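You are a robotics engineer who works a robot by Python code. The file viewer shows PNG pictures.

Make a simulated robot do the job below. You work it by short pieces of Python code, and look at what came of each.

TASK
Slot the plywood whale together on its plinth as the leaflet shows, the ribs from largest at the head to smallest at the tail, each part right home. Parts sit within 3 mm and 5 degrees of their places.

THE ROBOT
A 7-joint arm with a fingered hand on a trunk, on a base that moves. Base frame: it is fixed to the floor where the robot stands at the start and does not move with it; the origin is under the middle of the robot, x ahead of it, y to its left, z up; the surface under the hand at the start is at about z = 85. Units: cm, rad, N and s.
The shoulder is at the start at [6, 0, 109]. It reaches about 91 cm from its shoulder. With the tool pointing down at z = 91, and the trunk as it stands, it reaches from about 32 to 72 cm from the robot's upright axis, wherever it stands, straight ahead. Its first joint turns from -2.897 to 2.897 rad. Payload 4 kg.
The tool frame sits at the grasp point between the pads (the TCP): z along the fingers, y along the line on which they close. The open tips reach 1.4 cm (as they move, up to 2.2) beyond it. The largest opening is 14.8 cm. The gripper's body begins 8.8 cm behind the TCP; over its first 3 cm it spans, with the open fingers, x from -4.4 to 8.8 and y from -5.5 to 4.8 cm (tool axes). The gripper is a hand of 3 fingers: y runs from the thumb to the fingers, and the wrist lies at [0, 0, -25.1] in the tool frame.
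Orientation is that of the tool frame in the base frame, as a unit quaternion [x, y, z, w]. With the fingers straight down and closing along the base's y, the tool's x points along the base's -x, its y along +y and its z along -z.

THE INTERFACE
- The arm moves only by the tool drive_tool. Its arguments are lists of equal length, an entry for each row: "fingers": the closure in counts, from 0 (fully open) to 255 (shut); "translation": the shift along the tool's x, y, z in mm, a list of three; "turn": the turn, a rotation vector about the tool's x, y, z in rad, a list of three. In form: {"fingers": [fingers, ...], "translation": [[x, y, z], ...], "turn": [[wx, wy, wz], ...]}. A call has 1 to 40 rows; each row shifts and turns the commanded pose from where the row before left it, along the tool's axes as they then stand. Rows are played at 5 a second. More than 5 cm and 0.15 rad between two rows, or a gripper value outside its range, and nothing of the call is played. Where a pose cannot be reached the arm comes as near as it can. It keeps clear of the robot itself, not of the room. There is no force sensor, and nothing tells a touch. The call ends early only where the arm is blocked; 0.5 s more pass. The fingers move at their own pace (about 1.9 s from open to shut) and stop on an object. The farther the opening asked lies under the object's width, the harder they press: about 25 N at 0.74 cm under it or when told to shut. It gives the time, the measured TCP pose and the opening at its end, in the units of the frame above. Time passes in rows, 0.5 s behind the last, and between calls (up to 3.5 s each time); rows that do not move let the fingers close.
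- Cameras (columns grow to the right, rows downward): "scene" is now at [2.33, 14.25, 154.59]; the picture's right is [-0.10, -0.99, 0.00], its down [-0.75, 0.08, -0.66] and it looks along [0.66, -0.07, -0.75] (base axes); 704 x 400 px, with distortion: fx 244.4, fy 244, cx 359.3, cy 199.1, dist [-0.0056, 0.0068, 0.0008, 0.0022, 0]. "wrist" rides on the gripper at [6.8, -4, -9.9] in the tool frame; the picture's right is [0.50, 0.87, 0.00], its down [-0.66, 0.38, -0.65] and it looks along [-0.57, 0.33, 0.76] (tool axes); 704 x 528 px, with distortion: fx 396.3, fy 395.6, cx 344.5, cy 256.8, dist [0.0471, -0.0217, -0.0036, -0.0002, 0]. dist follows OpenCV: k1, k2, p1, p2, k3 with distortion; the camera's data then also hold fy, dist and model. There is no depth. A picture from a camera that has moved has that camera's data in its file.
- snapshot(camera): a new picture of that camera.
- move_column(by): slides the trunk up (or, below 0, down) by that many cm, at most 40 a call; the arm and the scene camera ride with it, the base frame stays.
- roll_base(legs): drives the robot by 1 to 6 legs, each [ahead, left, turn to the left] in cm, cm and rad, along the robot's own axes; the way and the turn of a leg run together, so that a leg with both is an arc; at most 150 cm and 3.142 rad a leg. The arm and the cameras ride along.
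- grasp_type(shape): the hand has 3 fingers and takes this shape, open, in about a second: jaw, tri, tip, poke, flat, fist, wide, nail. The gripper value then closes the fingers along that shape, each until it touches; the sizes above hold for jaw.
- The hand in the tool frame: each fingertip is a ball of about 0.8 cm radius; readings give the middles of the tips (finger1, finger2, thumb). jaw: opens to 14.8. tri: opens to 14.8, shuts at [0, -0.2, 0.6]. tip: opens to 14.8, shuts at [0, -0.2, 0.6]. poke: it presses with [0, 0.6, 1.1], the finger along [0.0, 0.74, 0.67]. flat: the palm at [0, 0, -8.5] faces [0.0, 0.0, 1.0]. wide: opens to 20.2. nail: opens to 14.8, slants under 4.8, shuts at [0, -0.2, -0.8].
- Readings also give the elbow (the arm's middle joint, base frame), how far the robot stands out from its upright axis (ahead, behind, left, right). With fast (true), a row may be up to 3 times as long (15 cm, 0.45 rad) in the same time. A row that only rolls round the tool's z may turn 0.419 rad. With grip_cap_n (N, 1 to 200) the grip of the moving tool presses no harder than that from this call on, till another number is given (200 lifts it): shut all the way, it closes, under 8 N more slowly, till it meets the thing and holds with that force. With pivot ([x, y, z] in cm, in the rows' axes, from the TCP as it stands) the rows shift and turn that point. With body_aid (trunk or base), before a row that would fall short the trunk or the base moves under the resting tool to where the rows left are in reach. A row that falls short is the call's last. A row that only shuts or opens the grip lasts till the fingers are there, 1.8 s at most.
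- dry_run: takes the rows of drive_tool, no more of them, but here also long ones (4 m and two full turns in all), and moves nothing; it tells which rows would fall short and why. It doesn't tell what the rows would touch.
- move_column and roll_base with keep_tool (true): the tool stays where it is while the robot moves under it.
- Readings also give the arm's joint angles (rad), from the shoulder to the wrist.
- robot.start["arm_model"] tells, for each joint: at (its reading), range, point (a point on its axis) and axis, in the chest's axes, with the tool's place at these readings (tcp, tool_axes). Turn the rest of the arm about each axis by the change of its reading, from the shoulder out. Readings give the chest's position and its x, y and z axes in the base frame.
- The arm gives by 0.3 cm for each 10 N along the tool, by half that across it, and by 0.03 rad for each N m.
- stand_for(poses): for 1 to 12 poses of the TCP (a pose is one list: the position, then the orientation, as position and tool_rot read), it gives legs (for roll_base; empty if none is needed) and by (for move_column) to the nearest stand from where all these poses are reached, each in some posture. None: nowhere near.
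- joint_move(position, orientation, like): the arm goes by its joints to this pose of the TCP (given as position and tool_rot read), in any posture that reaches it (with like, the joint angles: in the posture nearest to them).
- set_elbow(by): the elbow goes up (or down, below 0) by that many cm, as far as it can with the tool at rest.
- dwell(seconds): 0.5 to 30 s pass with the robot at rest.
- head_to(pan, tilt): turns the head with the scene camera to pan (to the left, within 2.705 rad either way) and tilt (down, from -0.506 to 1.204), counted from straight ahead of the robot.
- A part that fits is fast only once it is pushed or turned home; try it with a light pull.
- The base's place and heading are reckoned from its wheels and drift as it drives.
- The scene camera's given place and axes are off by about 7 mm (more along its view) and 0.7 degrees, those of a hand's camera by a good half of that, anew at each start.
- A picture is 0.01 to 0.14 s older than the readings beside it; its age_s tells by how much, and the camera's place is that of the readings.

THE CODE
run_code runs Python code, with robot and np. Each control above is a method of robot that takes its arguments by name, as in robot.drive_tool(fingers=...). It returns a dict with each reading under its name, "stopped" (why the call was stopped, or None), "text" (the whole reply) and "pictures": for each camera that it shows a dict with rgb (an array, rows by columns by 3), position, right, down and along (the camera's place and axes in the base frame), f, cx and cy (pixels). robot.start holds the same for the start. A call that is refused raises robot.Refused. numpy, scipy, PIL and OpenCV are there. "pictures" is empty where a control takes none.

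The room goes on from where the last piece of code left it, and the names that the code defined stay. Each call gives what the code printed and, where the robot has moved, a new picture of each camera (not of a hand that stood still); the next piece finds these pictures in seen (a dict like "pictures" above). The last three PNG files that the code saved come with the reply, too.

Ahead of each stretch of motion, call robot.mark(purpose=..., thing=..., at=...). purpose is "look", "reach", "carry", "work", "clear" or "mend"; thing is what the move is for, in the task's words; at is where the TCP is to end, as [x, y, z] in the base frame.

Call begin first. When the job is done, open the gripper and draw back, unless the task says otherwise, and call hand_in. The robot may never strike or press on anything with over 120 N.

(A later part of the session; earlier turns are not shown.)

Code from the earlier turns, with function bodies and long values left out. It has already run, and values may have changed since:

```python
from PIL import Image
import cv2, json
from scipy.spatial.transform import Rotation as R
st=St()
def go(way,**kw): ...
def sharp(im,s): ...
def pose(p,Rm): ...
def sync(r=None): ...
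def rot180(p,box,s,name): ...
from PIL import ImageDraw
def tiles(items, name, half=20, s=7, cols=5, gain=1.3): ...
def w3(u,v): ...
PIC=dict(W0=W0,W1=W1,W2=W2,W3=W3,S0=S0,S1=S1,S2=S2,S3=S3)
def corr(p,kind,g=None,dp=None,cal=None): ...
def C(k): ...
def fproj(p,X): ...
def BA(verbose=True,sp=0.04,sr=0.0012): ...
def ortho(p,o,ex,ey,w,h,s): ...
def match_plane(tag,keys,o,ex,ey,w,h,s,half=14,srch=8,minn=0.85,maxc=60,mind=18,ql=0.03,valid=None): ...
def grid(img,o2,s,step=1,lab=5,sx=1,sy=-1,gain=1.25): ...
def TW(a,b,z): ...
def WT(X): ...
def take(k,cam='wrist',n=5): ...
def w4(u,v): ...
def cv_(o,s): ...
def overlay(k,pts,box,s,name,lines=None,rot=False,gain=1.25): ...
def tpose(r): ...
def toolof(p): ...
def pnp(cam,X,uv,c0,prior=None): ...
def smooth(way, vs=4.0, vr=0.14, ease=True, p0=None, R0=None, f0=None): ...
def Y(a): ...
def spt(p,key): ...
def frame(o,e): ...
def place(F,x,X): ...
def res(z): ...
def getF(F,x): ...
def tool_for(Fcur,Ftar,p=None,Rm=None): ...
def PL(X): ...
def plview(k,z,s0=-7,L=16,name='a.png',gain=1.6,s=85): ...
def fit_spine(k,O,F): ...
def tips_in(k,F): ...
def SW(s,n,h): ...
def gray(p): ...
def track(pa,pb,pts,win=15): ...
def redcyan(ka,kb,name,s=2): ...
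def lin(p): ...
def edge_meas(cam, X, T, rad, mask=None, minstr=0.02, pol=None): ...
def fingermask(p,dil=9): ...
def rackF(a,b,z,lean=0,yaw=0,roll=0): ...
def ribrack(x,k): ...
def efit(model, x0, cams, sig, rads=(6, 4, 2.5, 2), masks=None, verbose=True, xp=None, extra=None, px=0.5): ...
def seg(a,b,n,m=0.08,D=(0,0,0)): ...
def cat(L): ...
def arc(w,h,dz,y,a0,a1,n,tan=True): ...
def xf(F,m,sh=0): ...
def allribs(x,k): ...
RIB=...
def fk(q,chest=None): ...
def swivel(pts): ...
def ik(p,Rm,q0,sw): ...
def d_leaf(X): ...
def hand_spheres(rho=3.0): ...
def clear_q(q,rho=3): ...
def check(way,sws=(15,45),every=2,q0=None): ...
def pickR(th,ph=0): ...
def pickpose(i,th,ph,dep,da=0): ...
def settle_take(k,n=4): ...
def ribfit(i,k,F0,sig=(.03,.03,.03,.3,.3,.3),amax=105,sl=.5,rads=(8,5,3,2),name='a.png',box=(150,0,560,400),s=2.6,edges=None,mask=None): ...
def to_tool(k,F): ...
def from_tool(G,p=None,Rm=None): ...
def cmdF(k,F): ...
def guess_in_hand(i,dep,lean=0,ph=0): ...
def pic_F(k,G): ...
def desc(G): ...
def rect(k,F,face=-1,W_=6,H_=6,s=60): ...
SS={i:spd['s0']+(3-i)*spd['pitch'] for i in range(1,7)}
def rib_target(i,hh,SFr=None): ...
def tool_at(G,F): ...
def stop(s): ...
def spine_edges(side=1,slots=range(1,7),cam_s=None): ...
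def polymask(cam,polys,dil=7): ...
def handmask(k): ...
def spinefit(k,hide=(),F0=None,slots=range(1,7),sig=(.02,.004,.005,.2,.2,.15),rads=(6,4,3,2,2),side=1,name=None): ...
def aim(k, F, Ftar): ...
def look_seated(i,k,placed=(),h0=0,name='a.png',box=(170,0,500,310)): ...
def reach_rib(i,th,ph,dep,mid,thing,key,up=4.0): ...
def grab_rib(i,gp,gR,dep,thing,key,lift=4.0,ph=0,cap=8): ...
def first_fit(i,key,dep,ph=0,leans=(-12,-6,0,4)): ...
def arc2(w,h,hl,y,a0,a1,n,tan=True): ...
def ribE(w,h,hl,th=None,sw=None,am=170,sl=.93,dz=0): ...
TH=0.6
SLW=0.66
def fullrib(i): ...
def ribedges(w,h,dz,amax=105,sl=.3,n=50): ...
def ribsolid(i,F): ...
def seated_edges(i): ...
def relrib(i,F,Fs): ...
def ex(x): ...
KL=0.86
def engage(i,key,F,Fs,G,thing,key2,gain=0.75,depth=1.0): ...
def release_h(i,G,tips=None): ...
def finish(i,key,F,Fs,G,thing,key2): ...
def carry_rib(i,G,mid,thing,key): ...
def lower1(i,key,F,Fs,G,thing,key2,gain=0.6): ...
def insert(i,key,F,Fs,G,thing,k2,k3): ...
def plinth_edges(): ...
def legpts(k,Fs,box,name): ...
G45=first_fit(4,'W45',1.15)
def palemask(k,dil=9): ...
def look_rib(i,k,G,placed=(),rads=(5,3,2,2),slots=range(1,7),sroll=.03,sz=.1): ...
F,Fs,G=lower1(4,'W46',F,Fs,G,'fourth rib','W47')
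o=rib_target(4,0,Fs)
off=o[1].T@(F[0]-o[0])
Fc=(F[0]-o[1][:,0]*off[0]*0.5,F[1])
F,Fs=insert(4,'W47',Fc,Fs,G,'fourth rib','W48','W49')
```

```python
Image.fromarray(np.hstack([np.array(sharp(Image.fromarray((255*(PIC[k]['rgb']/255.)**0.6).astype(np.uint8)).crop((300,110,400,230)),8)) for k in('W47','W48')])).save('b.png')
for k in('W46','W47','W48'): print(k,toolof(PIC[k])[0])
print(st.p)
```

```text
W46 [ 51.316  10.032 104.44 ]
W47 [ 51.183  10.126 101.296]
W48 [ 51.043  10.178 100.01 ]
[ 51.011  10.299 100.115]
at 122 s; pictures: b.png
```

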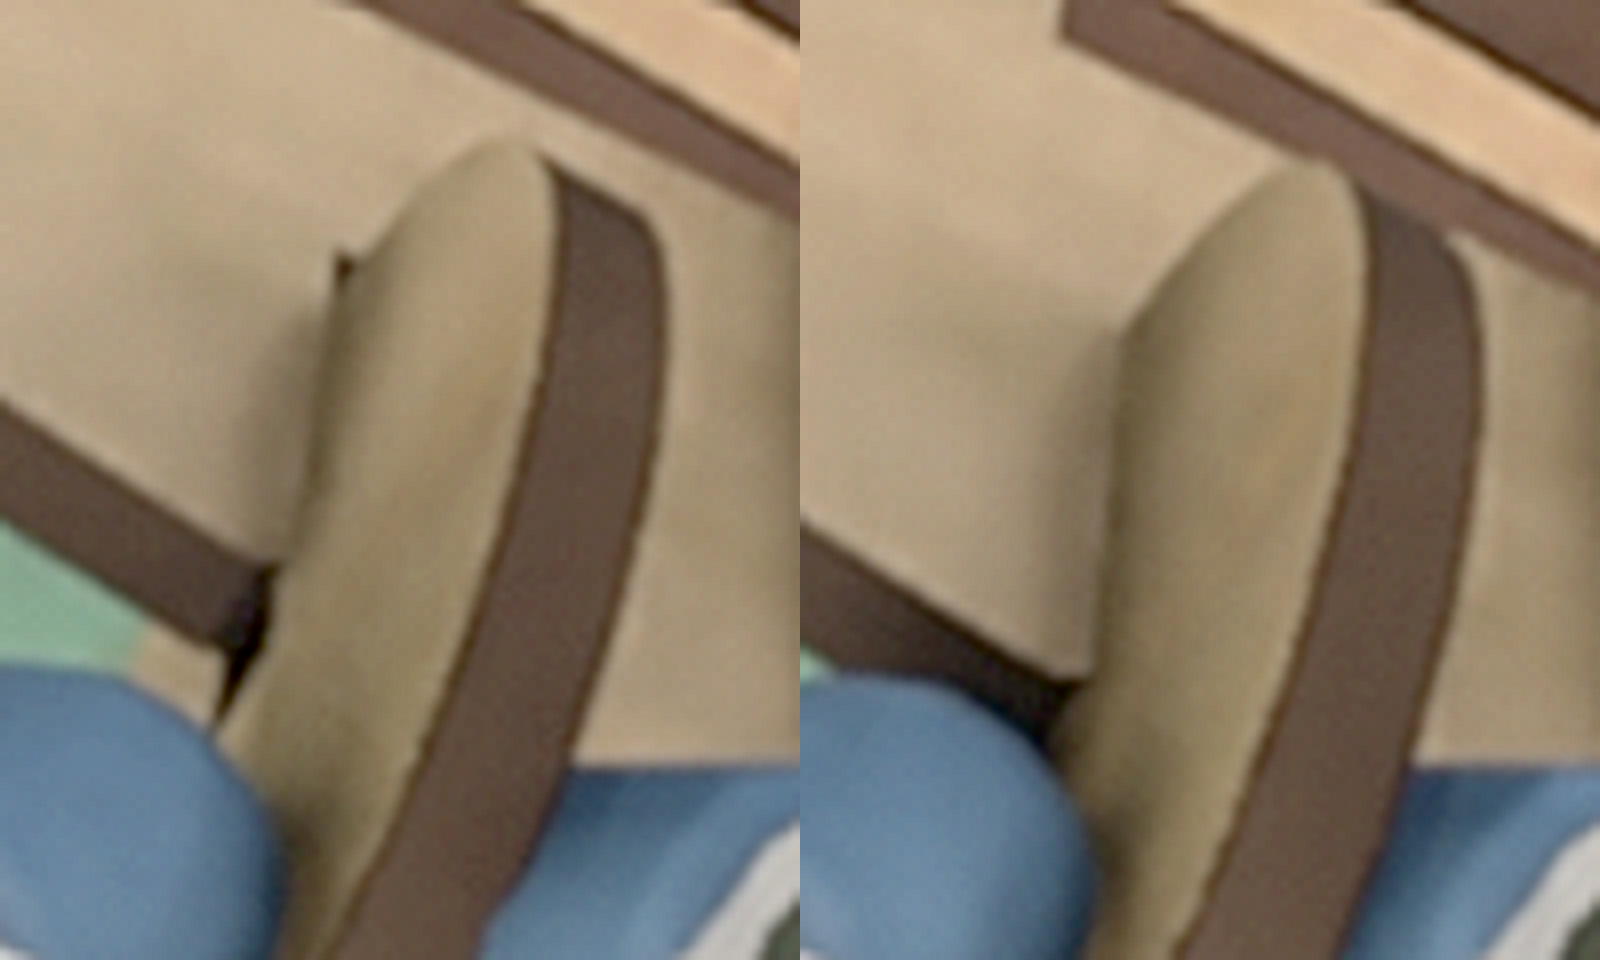

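```python
print(RIB); print(list(PIC.keys()))
for k in PIC:
    if k[0]=='W':
        p,Rm=toolof(PIC[k])[:2]; print(k,np.round(p,1),np.round(Rm[:,2],2))
```

```text
{1: {'a': np.float64(10.861773214699266), 'b': np.float64(-21.145010936214764), 'z': np.float64(91.14435310896468), 'w': np.float64(4.2557005044030545), 'h': np.float64(5.351706942906392)}, 2: {'a': np.float64(18.26745202412596), 'b': np.float64(-6.116265239906139), 'z': np.float64(90.55448695011424), 'w': np.float64(3.75611445743322), 'h': np.float64(4.715145674005969)}, 3: {'a': np.float64(10.933766136640592), 'b': np.float64(-33.1147461309641), 'z': np.float64(90.01854389613175), 'w': np.float64(3.209901825073495), 'h': np.float64(4.0093368503954)}, 4: {'a': np.float64(18.379884943603045), 'b': np.float64(-25.090312444157444), 'z': np.float64(89.41673716263578), 'w': np.float64(2.707871519615386), 'h': np.float64(3.3842616583397374)}, 5: {'a': np.float64(10.791971691594185), 'b': np.float64(-9.161377307319281), 'z': np.float64(88.82998333172738), 'w': np.float64(2.183750644623623), 'h': np.float64(2.733293439986418)}, 6: {'a': np.float64(18.34771215751598), 'b': np.float64(-16.094751802106128), 'z': np.float64(88.2150770092016), 'w': np.float64(1.6628383319975824), 'h': np.float64(2.108015140842482)}}
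['W0', 'W1', 'W2', 'W3', 'S0', 'S1', 'S2', 'S3', 'W4', 'S4', 'W5', 'W6', 'W7', 'S7', 'W8', 'S8', 'W9', 'S9', 'W10', 'W11', 'W12', 'S12', 'W13', 'S13', 'W14', 'S14', 'W15', 'W16', 'W17', 'W18', 'W19', 'W20', 'W21', 'S21', 'W22', 'W23', 'W24', 'W25', 'W26', 'W27', 'W28', 'W29', 'W30a', 'W30', 'W31', 'W32', 'W33', 'W34', 'W35', 'W36a', 'W36', 'W37', 'W38', 'W39', 'W40', 'W41', 'W42', 'W43', 'W44', 'W45a', 'W45', 'W46', 'W47', 'W48']
W0 [ 37.4 -12.4 110.5] [-0. -0. -1.]
W1 [ 38.6 -30.3 113.5] [ 0.37 -0.03 -0.93]
W2 [ 53.  -40.4 119.9] [ 0.37 -0.03 -0.93]
W3 [ 70.9 -12.  119.1] [-0. -0. -1.]
W4 [ 79.1 -20.6 108. ] [-0.  0. -1.]
W5 [ 78.9 -20.5  96.7] [-0.01  0.   -1.  ]
W6 [ 79.2 -20.7  96. ] [-0.01  0.01 -1.  ]
W7 [ 79.4 -20.5 101.2] [-0.  0. -1.]
W8 [ 50.8  13.3 101.1] [ 0. -0. -1.]
W9 [50.6 13.2 99.1] [ 0.08  0.01 -1.  ]
W10 [50.8 13.2 98.9] [ 0.08  0.01 -1.  ]
W11 [50.7 13.  98.2] [ 0.09  0.01 -1.  ]
W12 [50.9 13.  97.1] [ 0.09  0.01 -1.  ]
W13 [50.6 13.  96.3] [ 0.1   0.01 -1.  ]
W14 [50.8 13.1 95.6] [ 0.09  0.01 -1.  ]
W15 [51.1 13.1 94. ] [-0. -0. -1.]
W16 [51.  13.2 94.4] [-0. -0. -1.]
W17 [50.8 13.1 95.9] [-0. -0. -1.]
W18 [50.9 13.2 95.5] [ 0.02  0.02 -1.  ]
W19 [51.1 13.2 93.5] [ 0.02  0.02 -1.  ]
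W20 [51.1 13.2 94. ] [ 0.02  0.02 -1.  ]
W21 [ 50.9  13.2 104. ] [ 0.02  0.02 -1.  ]
W22 [ 87.  -20.5  99.7] [ 0.17 -0.02 -0.99]
W23 [ 86.9 -20.8  95.4] [ 0.17 -0.02 -0.99]
W24 [ 86.8 -20.8  99.5] [ 0.17 -0.02 -0.98]
W25 [ 51.4  20.8 110.7] [-0.05 -0.04 -1.  ]
W26 [ 51.8  20.4 104.9] [-0.04 -0.05 -1.  ]
W27 [ 51.7  20.3 103.4] [-0.04 -0.05 -1.  ]
W28 [ 51.6  20.5 102. ] [-0.04 -0.07 -1.  ]
W29 [95.9 -6.4 98.4] [ 0.45 -0.04 -0.89]
W30a [95.4 -6.5 94.6] [ 0.45 -0.04 -0.89]
W30 [95.2 -6.4 98.6] [ 0.45 -0.04 -0.89]
W31 [ 51.5  17.3 108.5] [-0.02  0.07 -1.  ]
W32 [ 51.2  16.8 104. ] [-0.01  0.06 -1.  ]
W33 [ 51.4  16.9 102.5] [-0.    0.06 -1.  ]
W34 [ 51.4  17.  101.5] [ 0.    0.03 -1.  ]
W35 [ 85.7 -32.6  97.5] [ 0.24 -0.02 -0.97]
W36a [ 85.6 -32.7  93.6] [ 0.24 -0.02 -0.97]
W36 [ 85.7 -32.7  97.4] [ 0.24 -0.02 -0.97]
W37 [ 51.4  13.7 106.5] [ 0.02  0.06 -1.  ]
W38 [ 51.6  13.7 102.7] [ 0.02  0.03 -1.  ]
W39 [ 51.4  13.6 100.8] [ 0.02  0.03 -1.  ]
W40 [ 51.4  13.6 100.9] [ 0.02  0.03 -1.  ]
W41 [ 51.3  12.5 100.3] [ 0.01  0.03 -1.  ]
W42 [51.4 12.6 99.7] [ 0.03  0.05 -1.  ]
W43 [ 51.2  12.6 100.2] [ 0.02  0.04 -1.  ]
W44 [ 93.9 -25.4  95.9] [ 0.43 -0.04 -0.9 ]
W45a [ 93.8 -25.4  92. ] [ 0.43 -0.04 -0.9 ]
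W45 [ 93.8 -25.3  96.2] [ 0.43 -0.04 -0.9 ]
W46 [ 51.3  10.  104.4] [ 0.04 -0.04 -1.  ]
W47 [ 51.2  10.1 101.3] [ 0.06 -0.04 -1.  ]
W48 [ 51.   10.2 100. ] [ 0.06 -0.03 -1.  ]
at 122 s; pictures: none, as the robot has not moved
```

```python
import io,contextlib
def quiet(f,*a,**k):
    with contextlib.redirect_stdout(io.StringIO()): return f(*a,**k)
for i,ks in{1:('W22','W23'),2:('W29','W30a'),3:('W35','W36a'),4:('W44','W45a')}.items():
    d=RIB[i]
    for k in ks:
        Fr=quiet(ribfit,i,k,rackF(d['a'],d['b'],d['z'],0,0.15),sig=(.03,.01,.01,.4,.4,.4),amax=115,sl=min(.5,(d['h']-1.5)/d['h']),name=None)
        print(i,k,'pos',np.round(WT(Fr[0]),2),'floor',round(Fr[0][2]-KL*d['h'],2),'lean',np.round(R.from_matrix(rackF(0,0,0)[1].T@Fr[1]).as_euler('xyz',degrees=True),1))
```

```text
1 W22 pos [ 10.84 -21.07  91.1 ] floor 86.49 lean [0.1 0.1 0.3]
1 W23 pos [ 10.72 -21.3   91.08] floor 86.47 lean [1.6 0.1 0.3]
2 W29 pos [18.12 -6.11 90.4 ] floor 86.34 lean [0.1 0.1 0.4]
2 W30a pos [17.91 -6.15 90.53] floor 86.47 lean [ 3.7 -0.   0.5]
3 W35 pos [ 10.67 -33.17  90.09] floor 86.64 lean [0.2 0.3 0.2]
3 W36a pos [ 10.59 -33.09  90.18] floor 86.73 lean [3.3 0.3 0.4]
4 W44 pos [ 18.16 -25.06  89.28] floor 86.37 lean [-0.1  0.5  0.5]
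4 W45a pos [ 18.05 -25.13  89.37] floor 86.46 lean [3.2 0.5 1.1]
at 122 s; pictures: none, as the robot has not moved
```

```python
G=to_tool('W48',F)
robot.mark(purpose='mend',thing='fourth rib',at=(st.p+[0.1,0,0.8]).tolist())
r=go([(st.p+[0.1,0,0.8],None,255,0.45)]);settle_take('W49')
F,Fs,G=look_rib(4,'W49',G,placed=range(1,4),sroll=.02,sz=.15,slots=range(3,7))
```

```text
t 123.0 stopped None pos [51.32, 10.18, 100.76] err [ 0.209 -0.119 -0.155] roterr deg [0.01  0.011 0.038] open 0.78
  q [-1.276, 0.304, -0.74, 2.162, 0.227, 0.728, -1.141] elbow [26.46, 1.15, 146.48] base [14.51, -10.31, 0.002] chest [14.46, -10.05, 115.13] tips [[0.44, 0.46, 0.43], [-0.75, 0.43, 0.43], [-0.05, -1.27, 0.44]]
   W49 54 of 134 inl 48 med 0.20
rib 4 drot [ 1.036  0.37  -0.655] +- [0.16  0.822 0.199] dpos [-0.008 -0.025  0.116] +- [0.025 0.012 0.038]
   W49 85 of 144 inl 85 med 0.25
spine drot [-0.988 -0.223 -0.528] +- [0.222 0.162 0.112] dpos [ 0.028 -0.158 -0.198] +- [0.006 0.024 0.04 ]
rib rel slot (x across, y along, up): centre [ 0.052 -0.036  3.959] mouth [-0.008 -0.049  1.049] lean,roll,yaw [-0.271  1.178 -0.609]
in hand: o [ 0.008 -0.453  1.932] lean,roll,yaw [ 1.236  3.69  -0.589]
at 123 s; pictures: scene, wrist, a.png
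```

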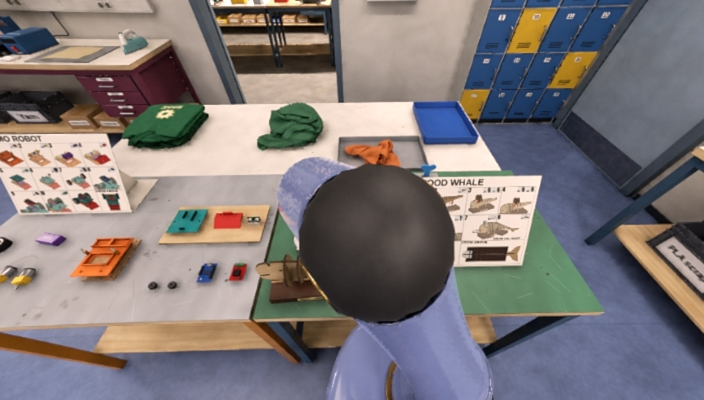

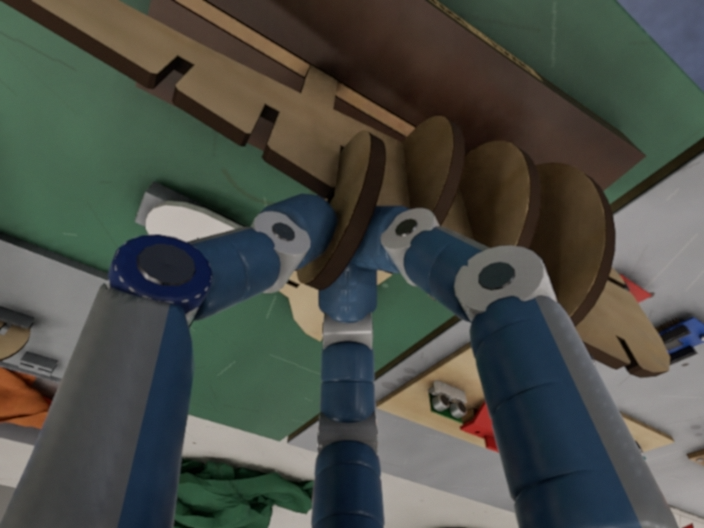

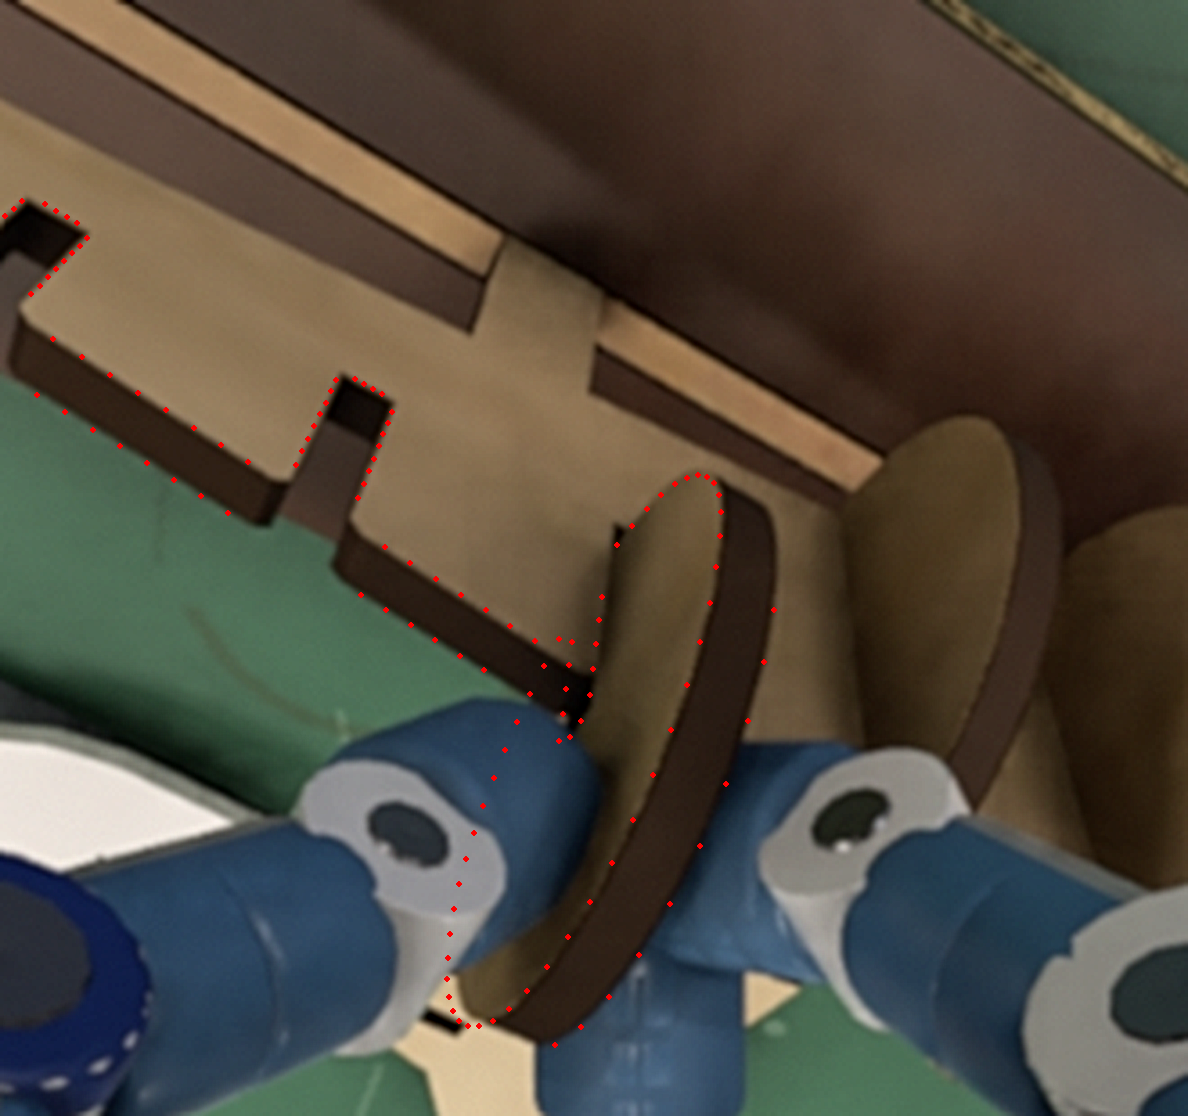

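```python
def heldfit(i,k,F0,sig=(.05,.03,.05,.3,.3,.3),rads=(5,3,2,2),E=None,ycut=250,verbose=True,hide=()):
    X,T,D=fullrib(i) if E is None else E;c=C(k);D=D.copy()
    q=fproj(c,xf(F0,(X,T,D))[0]);D[(q[:,1]>ycut)&(q[:,0]<q[np.argmax(q[:,1]*(X[:,1]<0)),0]+1)&(X[:,1]<0)&(X[:,0]*np.sign(X[np.argmax(q[:,1]),0])>0)&(X[:,2]<X[np.argmax(q[:,1]*(X[:,1]<0)),2])]=0
    Fx=lambda x:(F0[0]+F0[1]@x[3:],F0[1]@R.from_rotvec(x[:3]).as_matrix())
    m=fingermask(PIC[k],7)
    if len(hide): m=m|polymask(c,hide,3)
    x,sd,M=efit(lambda x,k:xf(Fx(x),(X,T,D)),np.zeros(6),{k:c},sig,rads=rads,masks={k:m},verbose=verbose)
    if verbose: print('sd',np.round(np.degrees(sd[:3]),2),np.round(sd[3:],3))
    return Fx(x),M[k]
ims=[]
for k,G0 in(('W46',G45),('W47',G45),('W48',(G45[0]+[0.03,0,-0.35],G45[1])),('W49',(G45[0]+[0.03,0,-0.35],G45[1]))):
    F,M=heldfit(4,k,pic_F(k,G0));desc(to_tool(k,F))
    Fs,Xs=quiet(spinefit,k,[ribsolid(4,F)]+[ribsolid(j,rib_target(j,0)) for j in(1,2,3)],slots=range(3,7));relrib(4,F,Fs)
    im=sharp(Image.fromarray(PIC[k]['rgb']).crop((285,115,395,300)),4.5);dr=ImageDraw.Draw(im)
    q=(fproj(C(k),xf(F,fullrib(4))[0])+0.5-[285,115])*4.5
    for (u,v),ok in zip(q,M[2]): dr.ellipse([u-1.3,v-1.3,u+1.3,v+1.3],fill=(255,0,0) if ok else (0,255,255))
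    ims.append(np.array(im))
Image.fromarray(np.hstack(ims)).save('a.png')
```

```text
W46 82 of 134 inl 81 med 0.13
sd [0.1  0.58 0.13] [0.025 0.009 0.038]
in hand: o [-0.021 -0.362  2.489] lean,roll,yaw [2.463 3.005 0.264]
rib rel slot (x across, y along, up): centre [ 0.108 -0.226  7.054] mouth [ 0.03  -0.229  4.144] lean,roll,yaw [-0.063  1.538 -0.096]
   W47 61 of 134 inl 59 med 0.14
sd [0.15 0.94 0.17] [0.027 0.011 0.045]
in hand: o [-0.102 -0.371  2.532] lean,roll,yaw [1.625 1.796 0.179]
rib rel slot (x across, y along, up): centre [0.148 0.034 3.886] mouth [ 0.185 -0.01   0.976] lean,roll,yaw [-0.866 -0.72   0.111]
   W48 61 of 134 inl 57 med 0.17
sd [0.21 1.16 0.19] [0.024 0.01  0.046]
in hand: o [ 0.022 -0.428  1.99 ] lean,roll,yaw [0.614 4.569 0.149]
rib rel slot (x across, y along, up): centre [0.19  0.004 3.205] mouth [ 0.007 -0.04   0.3  ] lean,roll,yaw [-0.882  3.604 -0.033]
   W49 60 of 134 inl 57 med 0.17
sd [0.17 0.99 0.17] [0.028 0.012 0.043]
in hand: o [ 0.002 -0.408  2.028] lean,roll,yaw [1.304 1.921 0.177]
rib rel slot (x across, y along, up): centre [0.062 0.007 3.862] mouth [ 0.091 -0.005  0.952] lean,roll,yaw [-0.236 -0.57   0.203]
at 123 s; pictures: a.png
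```

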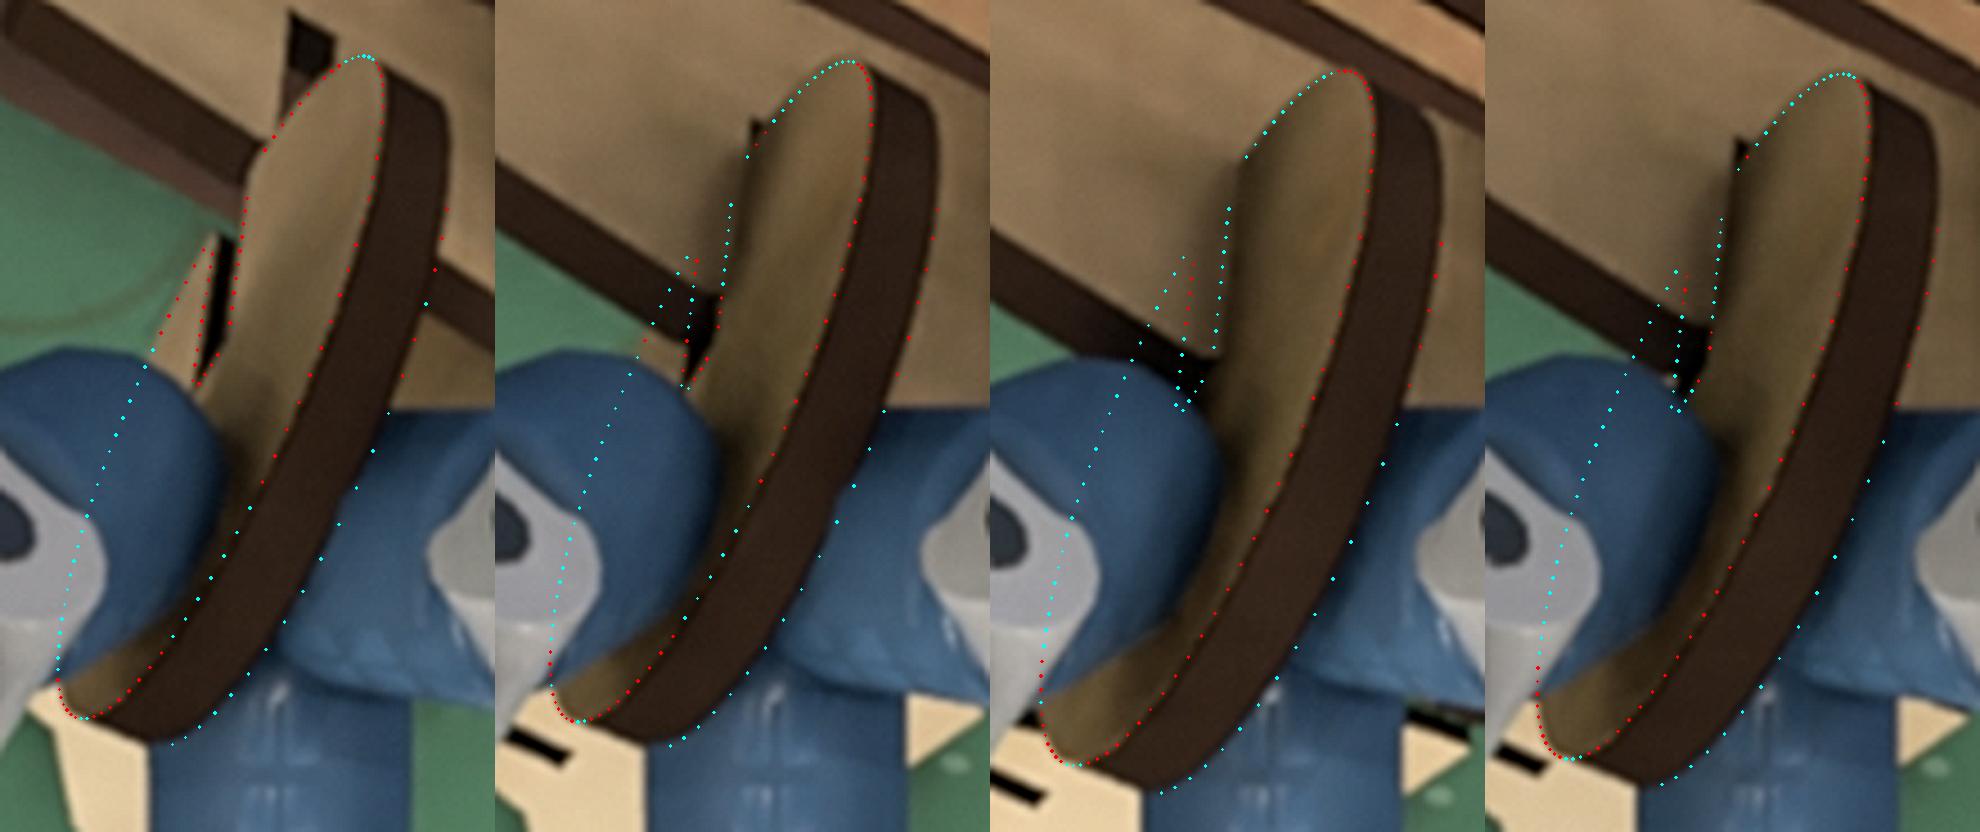

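```python
ims=[]
for k,G0 in(('W47',G45),('W48',(G45[0]+[0.03,0,-0.35],G45[1])),('W49',(G45[0]+[0.03,0,-0.35],G45[1]))):
    F,M=heldfit(4,k,pic_F(k,G0),verbose=False)
    Fs,Xs=quiet(spinefit,k,[ribsolid(4,F)]+[ribsolid(j,rib_target(j,0)) for j in(1,2,3)],slots=range(3,7))
    x0,y0,sc=310,125,9
    im=sharp(Image.fromarray((255*(PIC[k]['rgb']/255.)**0.6).astype(np.uint8)).crop((x0,y0,x0+70,y0+95)),sc);dr=ImageDraw.Draw(im)
    for X,col in((xf(F,fullrib(4))[0],(255,0,0)),(xf(Fs,spine_edges(1,[4]))[0],(0,255,0))):
        for (u,v) in (fproj(C(k),X)+0.5-[x0,y0])*sc: dr.ellipse([u-2,v-2,u+2,v+2],fill=col)
    ims.append(np.array(im))
Image.fromarray(np.hstack(ims)).save('a.png')
```

```text
at 123 s; pictures: a.png
```

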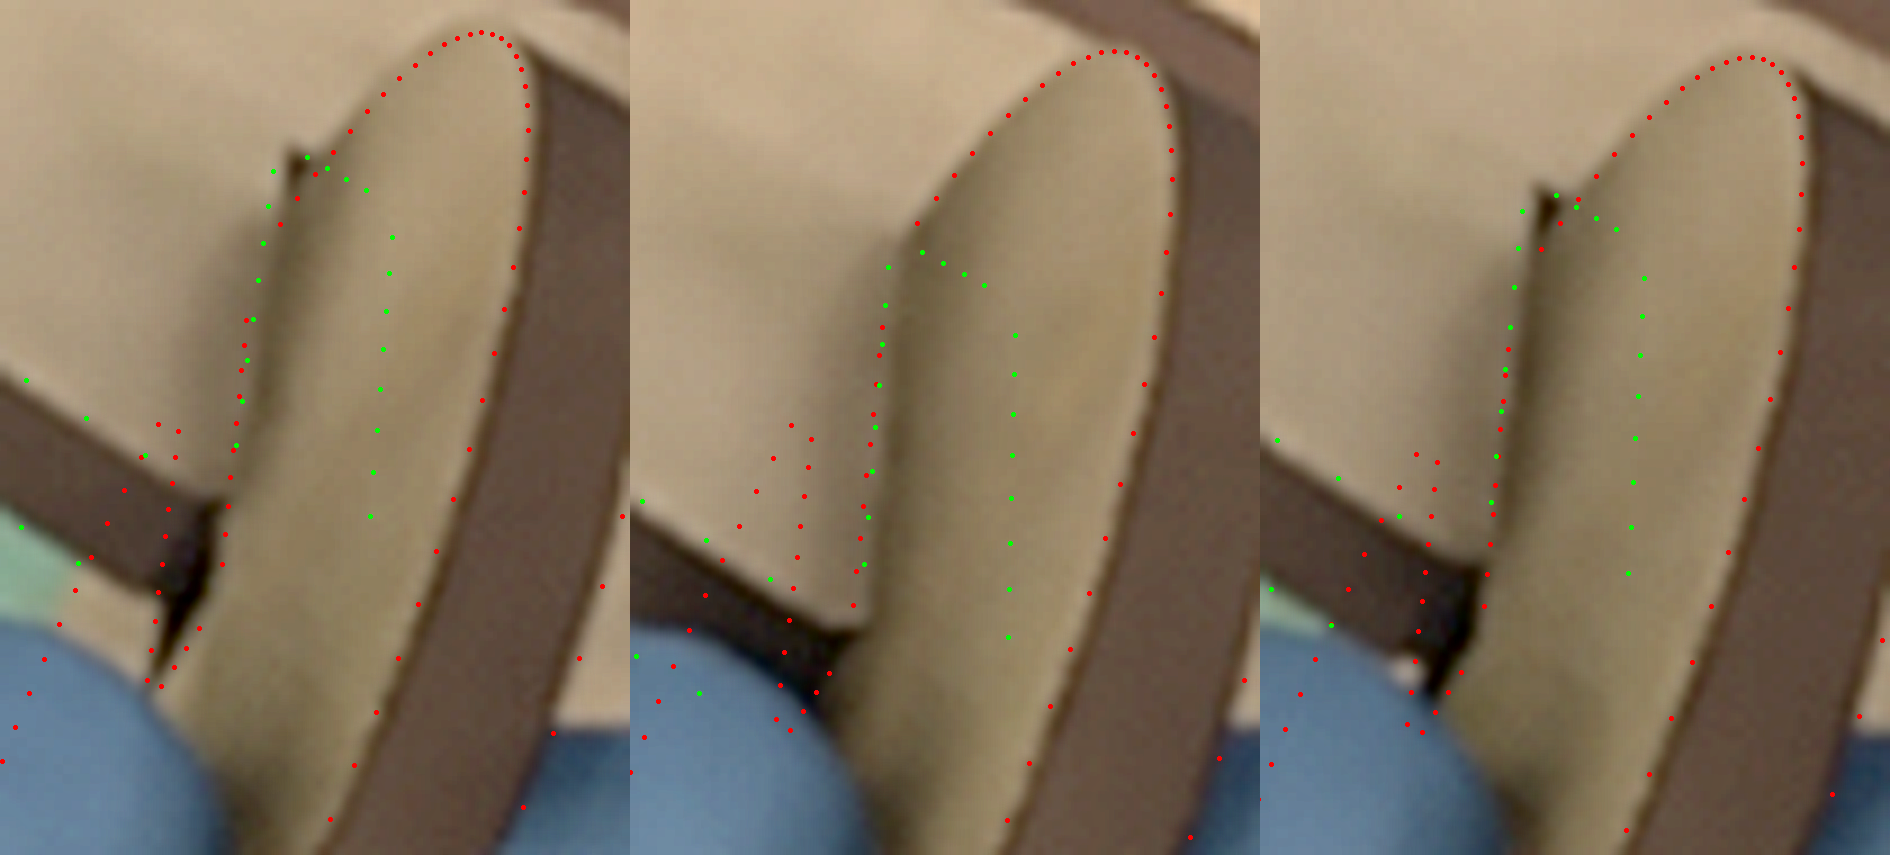

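```python
def look_rib(i,k,G,placed=(),rads=(5,3,2,2),slots=range(1,7),sroll=.02,sz=.3):
    F,M=heldfit(i,k,pic_F(k,G),sig=(.05,sroll,.05,.3,.3,sz),rads=rads)
    Fs,Xs=spinefit(k,[ribsolid(i,F)]+[ribsolid(j,rib_target(j,0)) for j in placed],slots=slots);relrib(i,F,Fs)
    G=to_tool(k,F);desc(G)
    overlay(k,np.vstack([Xs,xf(F,fullrib(i))[0][::2]]),(170,0,500,310),3.6,'a.png');return F,Fs,G
G=to_tool('W49',F)
p=np.array([51.08,10.375,100.68])
robot.mark(purpose='work',thing='fourth rib',at=(p-[0,0,.8]).tolist())
r=go([(p,None,255,0.4)]);settle_take('W50')
F,Fs,G=look_rib(4,'W50',G,placed=range(1,4),slots=range(3,7))
print(release_h(4,G))
```

```text
t 123.4 stopped None pos [51.15, 10.28, 100.5] err [ 0.07  -0.095 -0.18 ] roterr deg [-0.103  0.128  0.033] open 0.78
  q [-1.272, 0.311, -0.735, 2.161, 0.234, 0.723, -1.143] elbow [26.72, 1.97, 146.46] base [14.51, -10.31, 0.002] chest [14.46, -10.05, 115.13] tips [[0.44, 0.46, 0.43], [-0.75, 0.43, 0.43], [-0.05, -1.27, 0.44]]
   W50 63 of 134 inl 57 med 0.21
sd [0.19 0.85 0.17] [0.02  0.009 0.038]
   W50 83 of 144 inl 83 med 0.25
spine drot [-0.922 -0.012 -0.448] +- [0.222 0.163 0.114] dpos [ 0.208 -0.076 -0.035] +- [0.006 0.024 0.039]
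rib rel slot (x across, y along, up): centre [-0.118 -0.085  3.727] mouth [-0.153 -0.145  0.817] lean,roll,yaw [-1.166  0.699  0.347]
in hand: o [ 0.179 -0.526  1.867] lean,roll,yaw [0.213 3.148 0.469]
3.2150338548845165
at 123 s; pictures: scene, wrist, a.png
```

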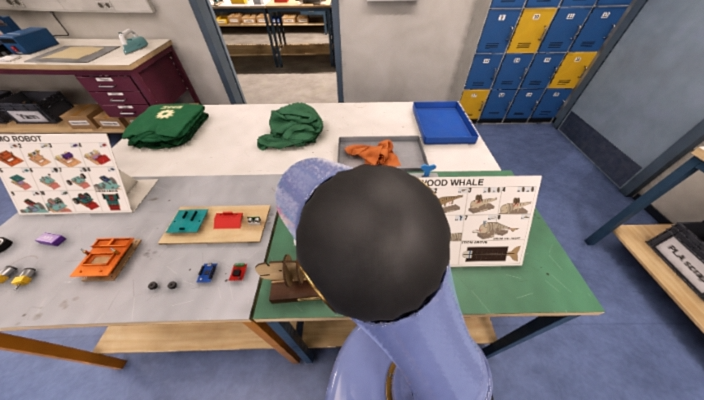

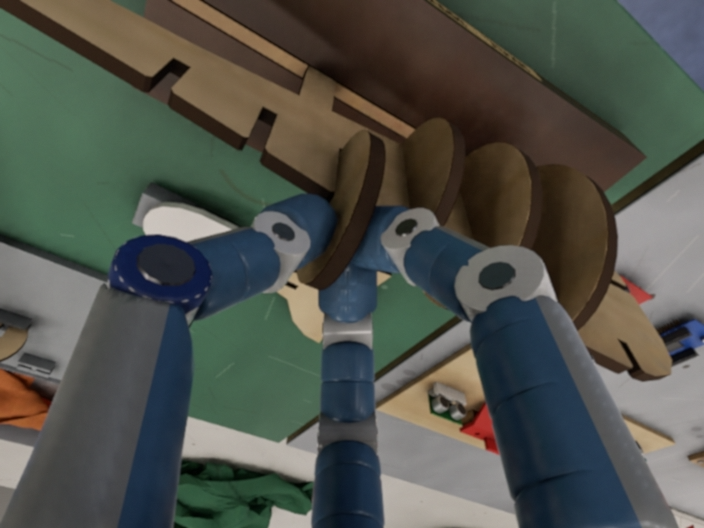

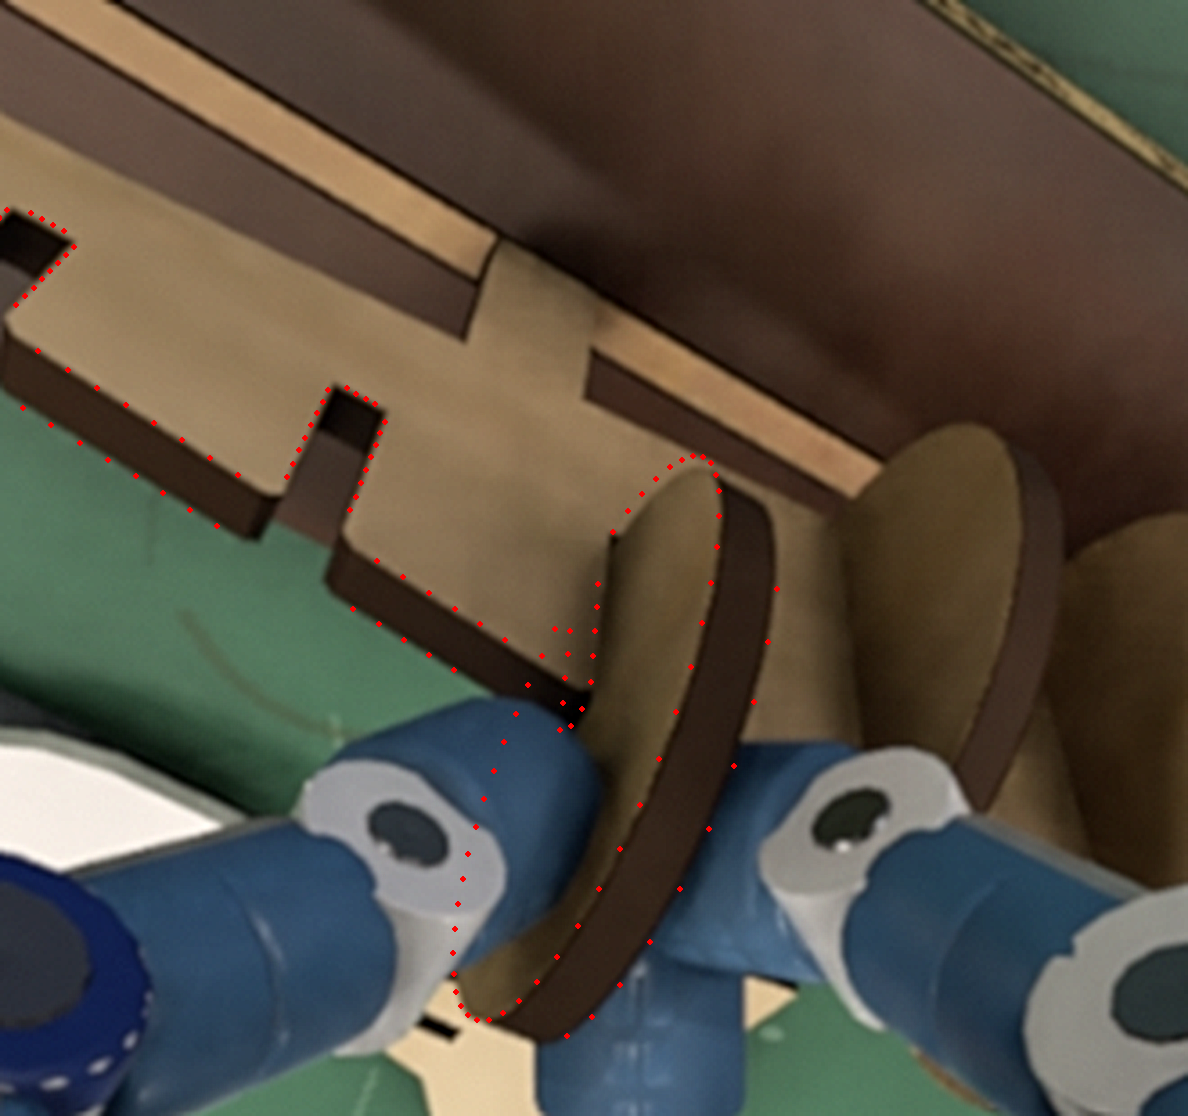

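```python
def heldE(i,k,F0,straddle=True):
    X,T,D=[a.copy() for a in fullrib(i)];d=RIB[i]
    near=np.sign((F0[1].T@(C(k)['position']-F0[0]))[0])
    keep=np.ones(len(X),bool)
    if straddle:
        keep&=~((X[:,0]*near<0.45)&(X[:,2]<0.15))
        low=(X[:,0]*near>0)&(X[:,2]<0)&(X[:,1]<0)&(np.abs(X[:,0])<d['w']*0.86)
        D[low]*=0
    return X[keep],T[keep],D[keep]
def look_rib(i,k,G,placed=(),rads=(3,2,2),slots=range(1,7),sroll=.01,sz=.3,straddle=True):
    F0=pic_F(k,G);E=heldE(i,k,F0,straddle)
    F,M=heldfit(i,k,F0,sig=(.05,sroll,.05,.3,.3,sz),rads=rads,E=E)
    Fs,Xs=spinefit(k,[ribsolid(i,F)]+[ribsolid(j,rib_target(j,0)) for j in placed],slots=slots);relrib(i,F,Fs)
    G=to_tool(k,F);desc(G)
    overlay(k,np.vstack([Xs,xf(F,E)[0][M[2]]]),(170,0,500,310),3.6,'a.png');return F,Fs,G
G0=(np.array([0.002,-0.408,2.028]),G45[1])
for k in('W49','W50'): F,Fs,G=look_rib(4,k,G0,placed=range(1,4),slots=range(3,7))
print(release_h(4,G))
```

```text
W49 65 of 88 inl 63 med 0.13
sd [0.11 0.55 0.14] [0.019 0.007 0.03 ]
   W49 85 of 144 inl 85 med 0.25
spine drot [-0.988 -0.223 -0.528] +- [0.222 0.162 0.112] dpos [ 0.028 -0.158 -0.198] +- [0.006 0.024 0.04 ]
rib rel slot (x across, y along, up): centre [ 0.019 -0.022  3.896] mouth [ 0.038 -0.049  0.985] lean,roll,yaw [-0.526 -0.359  0.217]
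in hand: o [ 0.043 -0.438  1.993] lean,roll,yaw [1.015 2.131 0.197]
   W50 69 of 88 inl 62 med 0.12
sd [0.11 0.55 0.15] [0.018 0.007 0.029]
   W50 83 of 144 inl 83 med 0.25
spine drot [-0.922 -0.012 -0.448] +- [0.222 0.163 0.114] dpos [ 0.208 -0.076 -0.035] +- [0.006 0.024 0.039]
rib rel slot (x across, y along, up): centre [ 0.008 -0.022  3.626] mouth [ 0.024 -0.058  0.716] lean,roll,yaw [-0.715 -0.314  0.18 ]
in hand: o [ 0.058 -0.46   1.972] lean,roll,yaw [0.655 2.139 0.278]
3.0971427246340895
at 123 s; pictures: a.png
```

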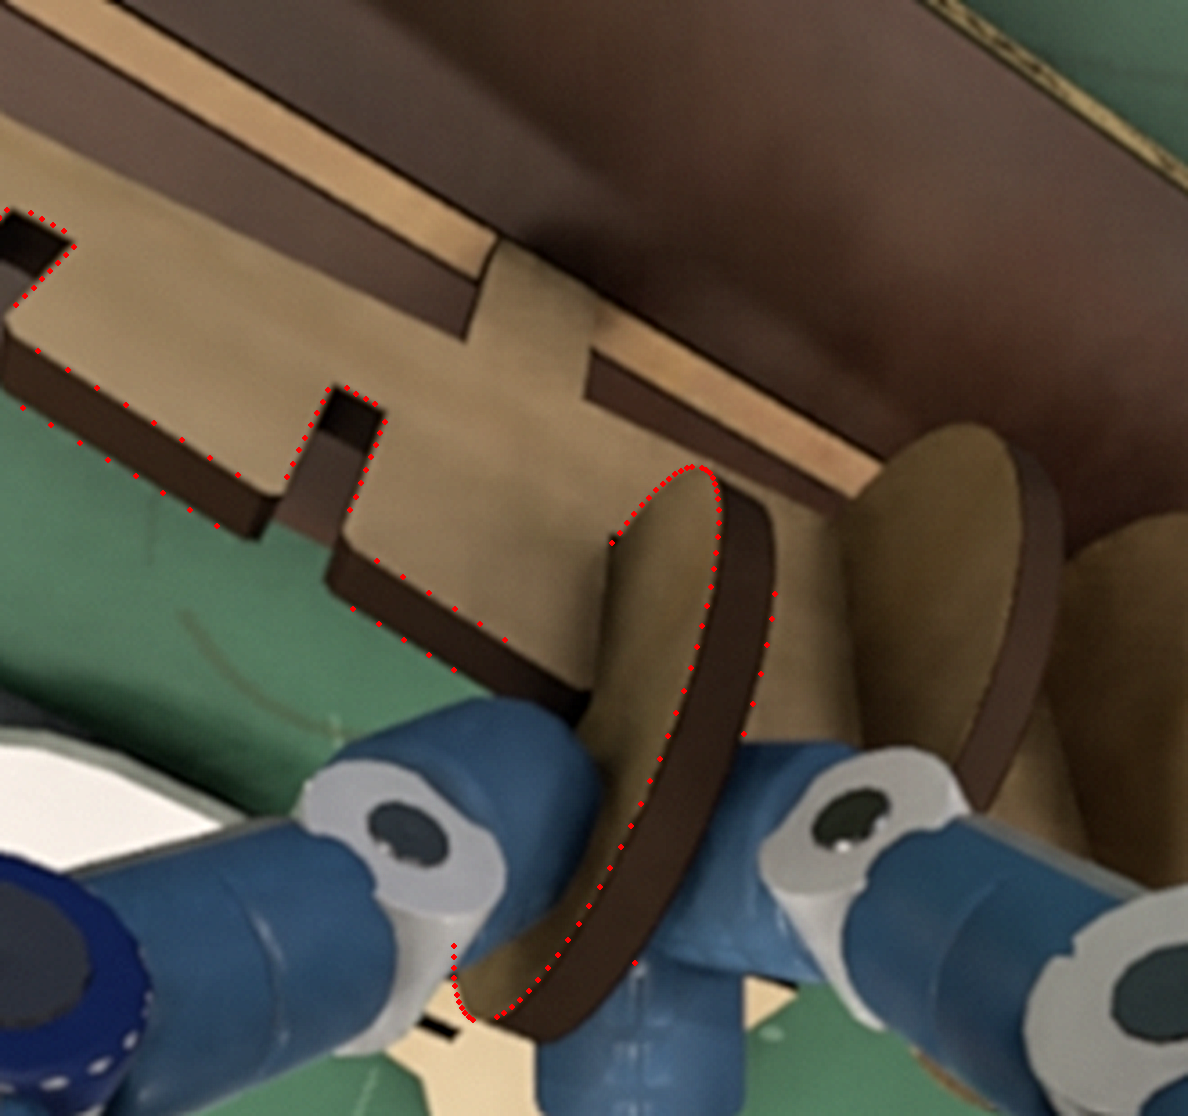

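```python
def edge_res(k,Fs,i,sg,h0,h1,n=10):
    X,T,D=xf(Fs,seg((SS[i]+sg*SLW/2,TH/2,h0),(SS[i]+sg*SLW/2,TH/2,h1),n,.0,(sg,0,0)));c=C(k)
    ds=np.linspace(-.2,.2,41);g=gray(PIC[k]).astype(np.float32);out=[]
    for x in X:
        q=fproj(c,x+ds[:,None]*Fs[1][:,0]);v=cv2.remap(g,q[None,:,0].astype(np.float32),q[None,:,1].astype(np.float32),cv2.INTER_CUBIC)[0]
        d=np.gradient(v)*sg;d=np.clip(d-0.3*d.max(),0,None);out.append((d*ds).sum()/d.sum())
    return np.round(out,3)
for k,hid in(('W37',3),('W38',3),('W46',4)):
    Fs_,_=quiet(spinefit,k,[ribsolid(j,rib_target(j,0)) for j in range(1,4)],slots=[5,6])
    for i in(4,5,6):
        h1=1.0 if (k=='W46' and i==4) else 1.6
        print(k,i,'tail',edge_res(k,Fs_,i,-1,0.2,h1,5),'head',edge_res(k,Fs_,i,1,0.2,0.6 if (k=='W46' and i==4) else h1,5))
for k in('W47','W48','W49','W50'):
    Fs_,_=quiet(spinefit,k,[ribsolid(4,pic_F(k,G))]+[ribsolid(j,rib_target(j,0)) for j in range(1,4)],slots=range(3,7))
    print(k,edge_res(k,Fs_,4,-1,0.1,3.0,10))
```

```text
W37 4 tail [0.034 0.044 0.043 0.044 0.04 ] head [-0.012 -0.02  -0.02  -0.016 -0.015]
W37 5 tail [0.019 0.027 0.029 0.03  0.03 ] head [-0.029 -0.03  -0.03  -0.027 -0.024]
code99:8: RuntimeWarning: invalid value encountered in scalar divide
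  d=np.gradient(v)*sg;d=np.clip(d-0.3*d.max(),0,None);out.append((d*ds).sum()/d.sum())
W37 6 tail [nan nan nan nan nan] head [nan nan nan nan nan]
W38 4 tail [0.053 0.045 0.05  0.048 0.038] head [ 0.001 -0.004  0.    -0.007  0.009]
W38 5 tail [0.02  0.027 0.029 0.026 0.029] head [-0.027 -0.028 -0.024 -0.024 -0.015]
W38 6 tail [  nan   nan   nan   nan 0.148] head [ 0.023 -0.031 -0.027 -0.022 -0.057]
W46 4 tail [0.055 0.065 0.062 0.052 0.053] head [ 0.002 -0.003 -0.007 -0.011 -0.016]
W46 5 tail [0.027 0.036 0.037 0.038 0.022] head [-0.022 -0.03  -0.033 -0.026 -0.017]
W46 6 tail [0.013 0.027 0.031 0.032 0.037] head [-0.029 -0.036 -0.031 -0.029 -0.019]
W47 [ 0.056  0.045  0.03  -0.062 -0.052 -0.054  0.003  0.039 -0.01  -0.064]
W48 [ 0.003 -0.052 -0.034 -0.022  0.009  0.041  0.028  0.008 -0.025  0.003]
W49 [ 0.056  0.039  0.027 -0.018  0.021  0.035  0.042  0.001  0.009  0.012]
W50 [ 0.047  0.021  0.021  0.037  0.034  0.009  0.015  0.015 -0.052 -0.084]
at 123 s; pictures: none, as the robot has not moved
```

```python
G50=G
p=st.p+[0,0.085,-0.03]
robot.mark(purpose='work',thing='fourth rib',at=(p-[0,0,.55]).tolist())
r=go([(p,None,255,0.3),(p-[0,0,0.55],None,255,0.19)]);settle_take('W51')
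F,Fs,G=look_rib(4,'W51',G,placed=range(1,4),slots=range(3,7))
```

```text
t 124.4 stopped None pos [51.3, 10.37, 100.15] err [ 0.22 -0.09  0.05] roterr deg [-0.103  0.128  0.033] open 0.78
  q [-1.265, 0.321, -0.726, 2.166, 0.243, 0.709, -1.148] elbow [26.67, 1.81, 146.03] base [14.51, -10.32, 0.002] chest [14.46, -10.06, 115.13] tips [[0.44, 0.46, 0.43], [-0.75, 0.43, 0.43], [-0.05, -1.27, 0.44]]
   W51 70 of 88 inl 68 med 0.11
sd [0.09 0.55 0.13] [0.015 0.008 0.026]
   W51 81 of 144 inl 81 med 0.27
spine drot [-1.228  0.179 -0.301] +- [0.22  0.162 0.117] dpos [ 0.24   0.085 -0.031] +- [0.006 0.025 0.038]
rib rel slot (x across, y along, up): centre [-0.053 -0.021  3.152] mouth [-0.057 -0.057  0.242] lean,roll,yaw [-0.701  0.083  0.3  ]
in hand: o [ 0.083 -0.471  1.948] lean,roll,yaw [0.554 2.23  0.453]
at 124 s; pictures: scene, wrist, a.png
```

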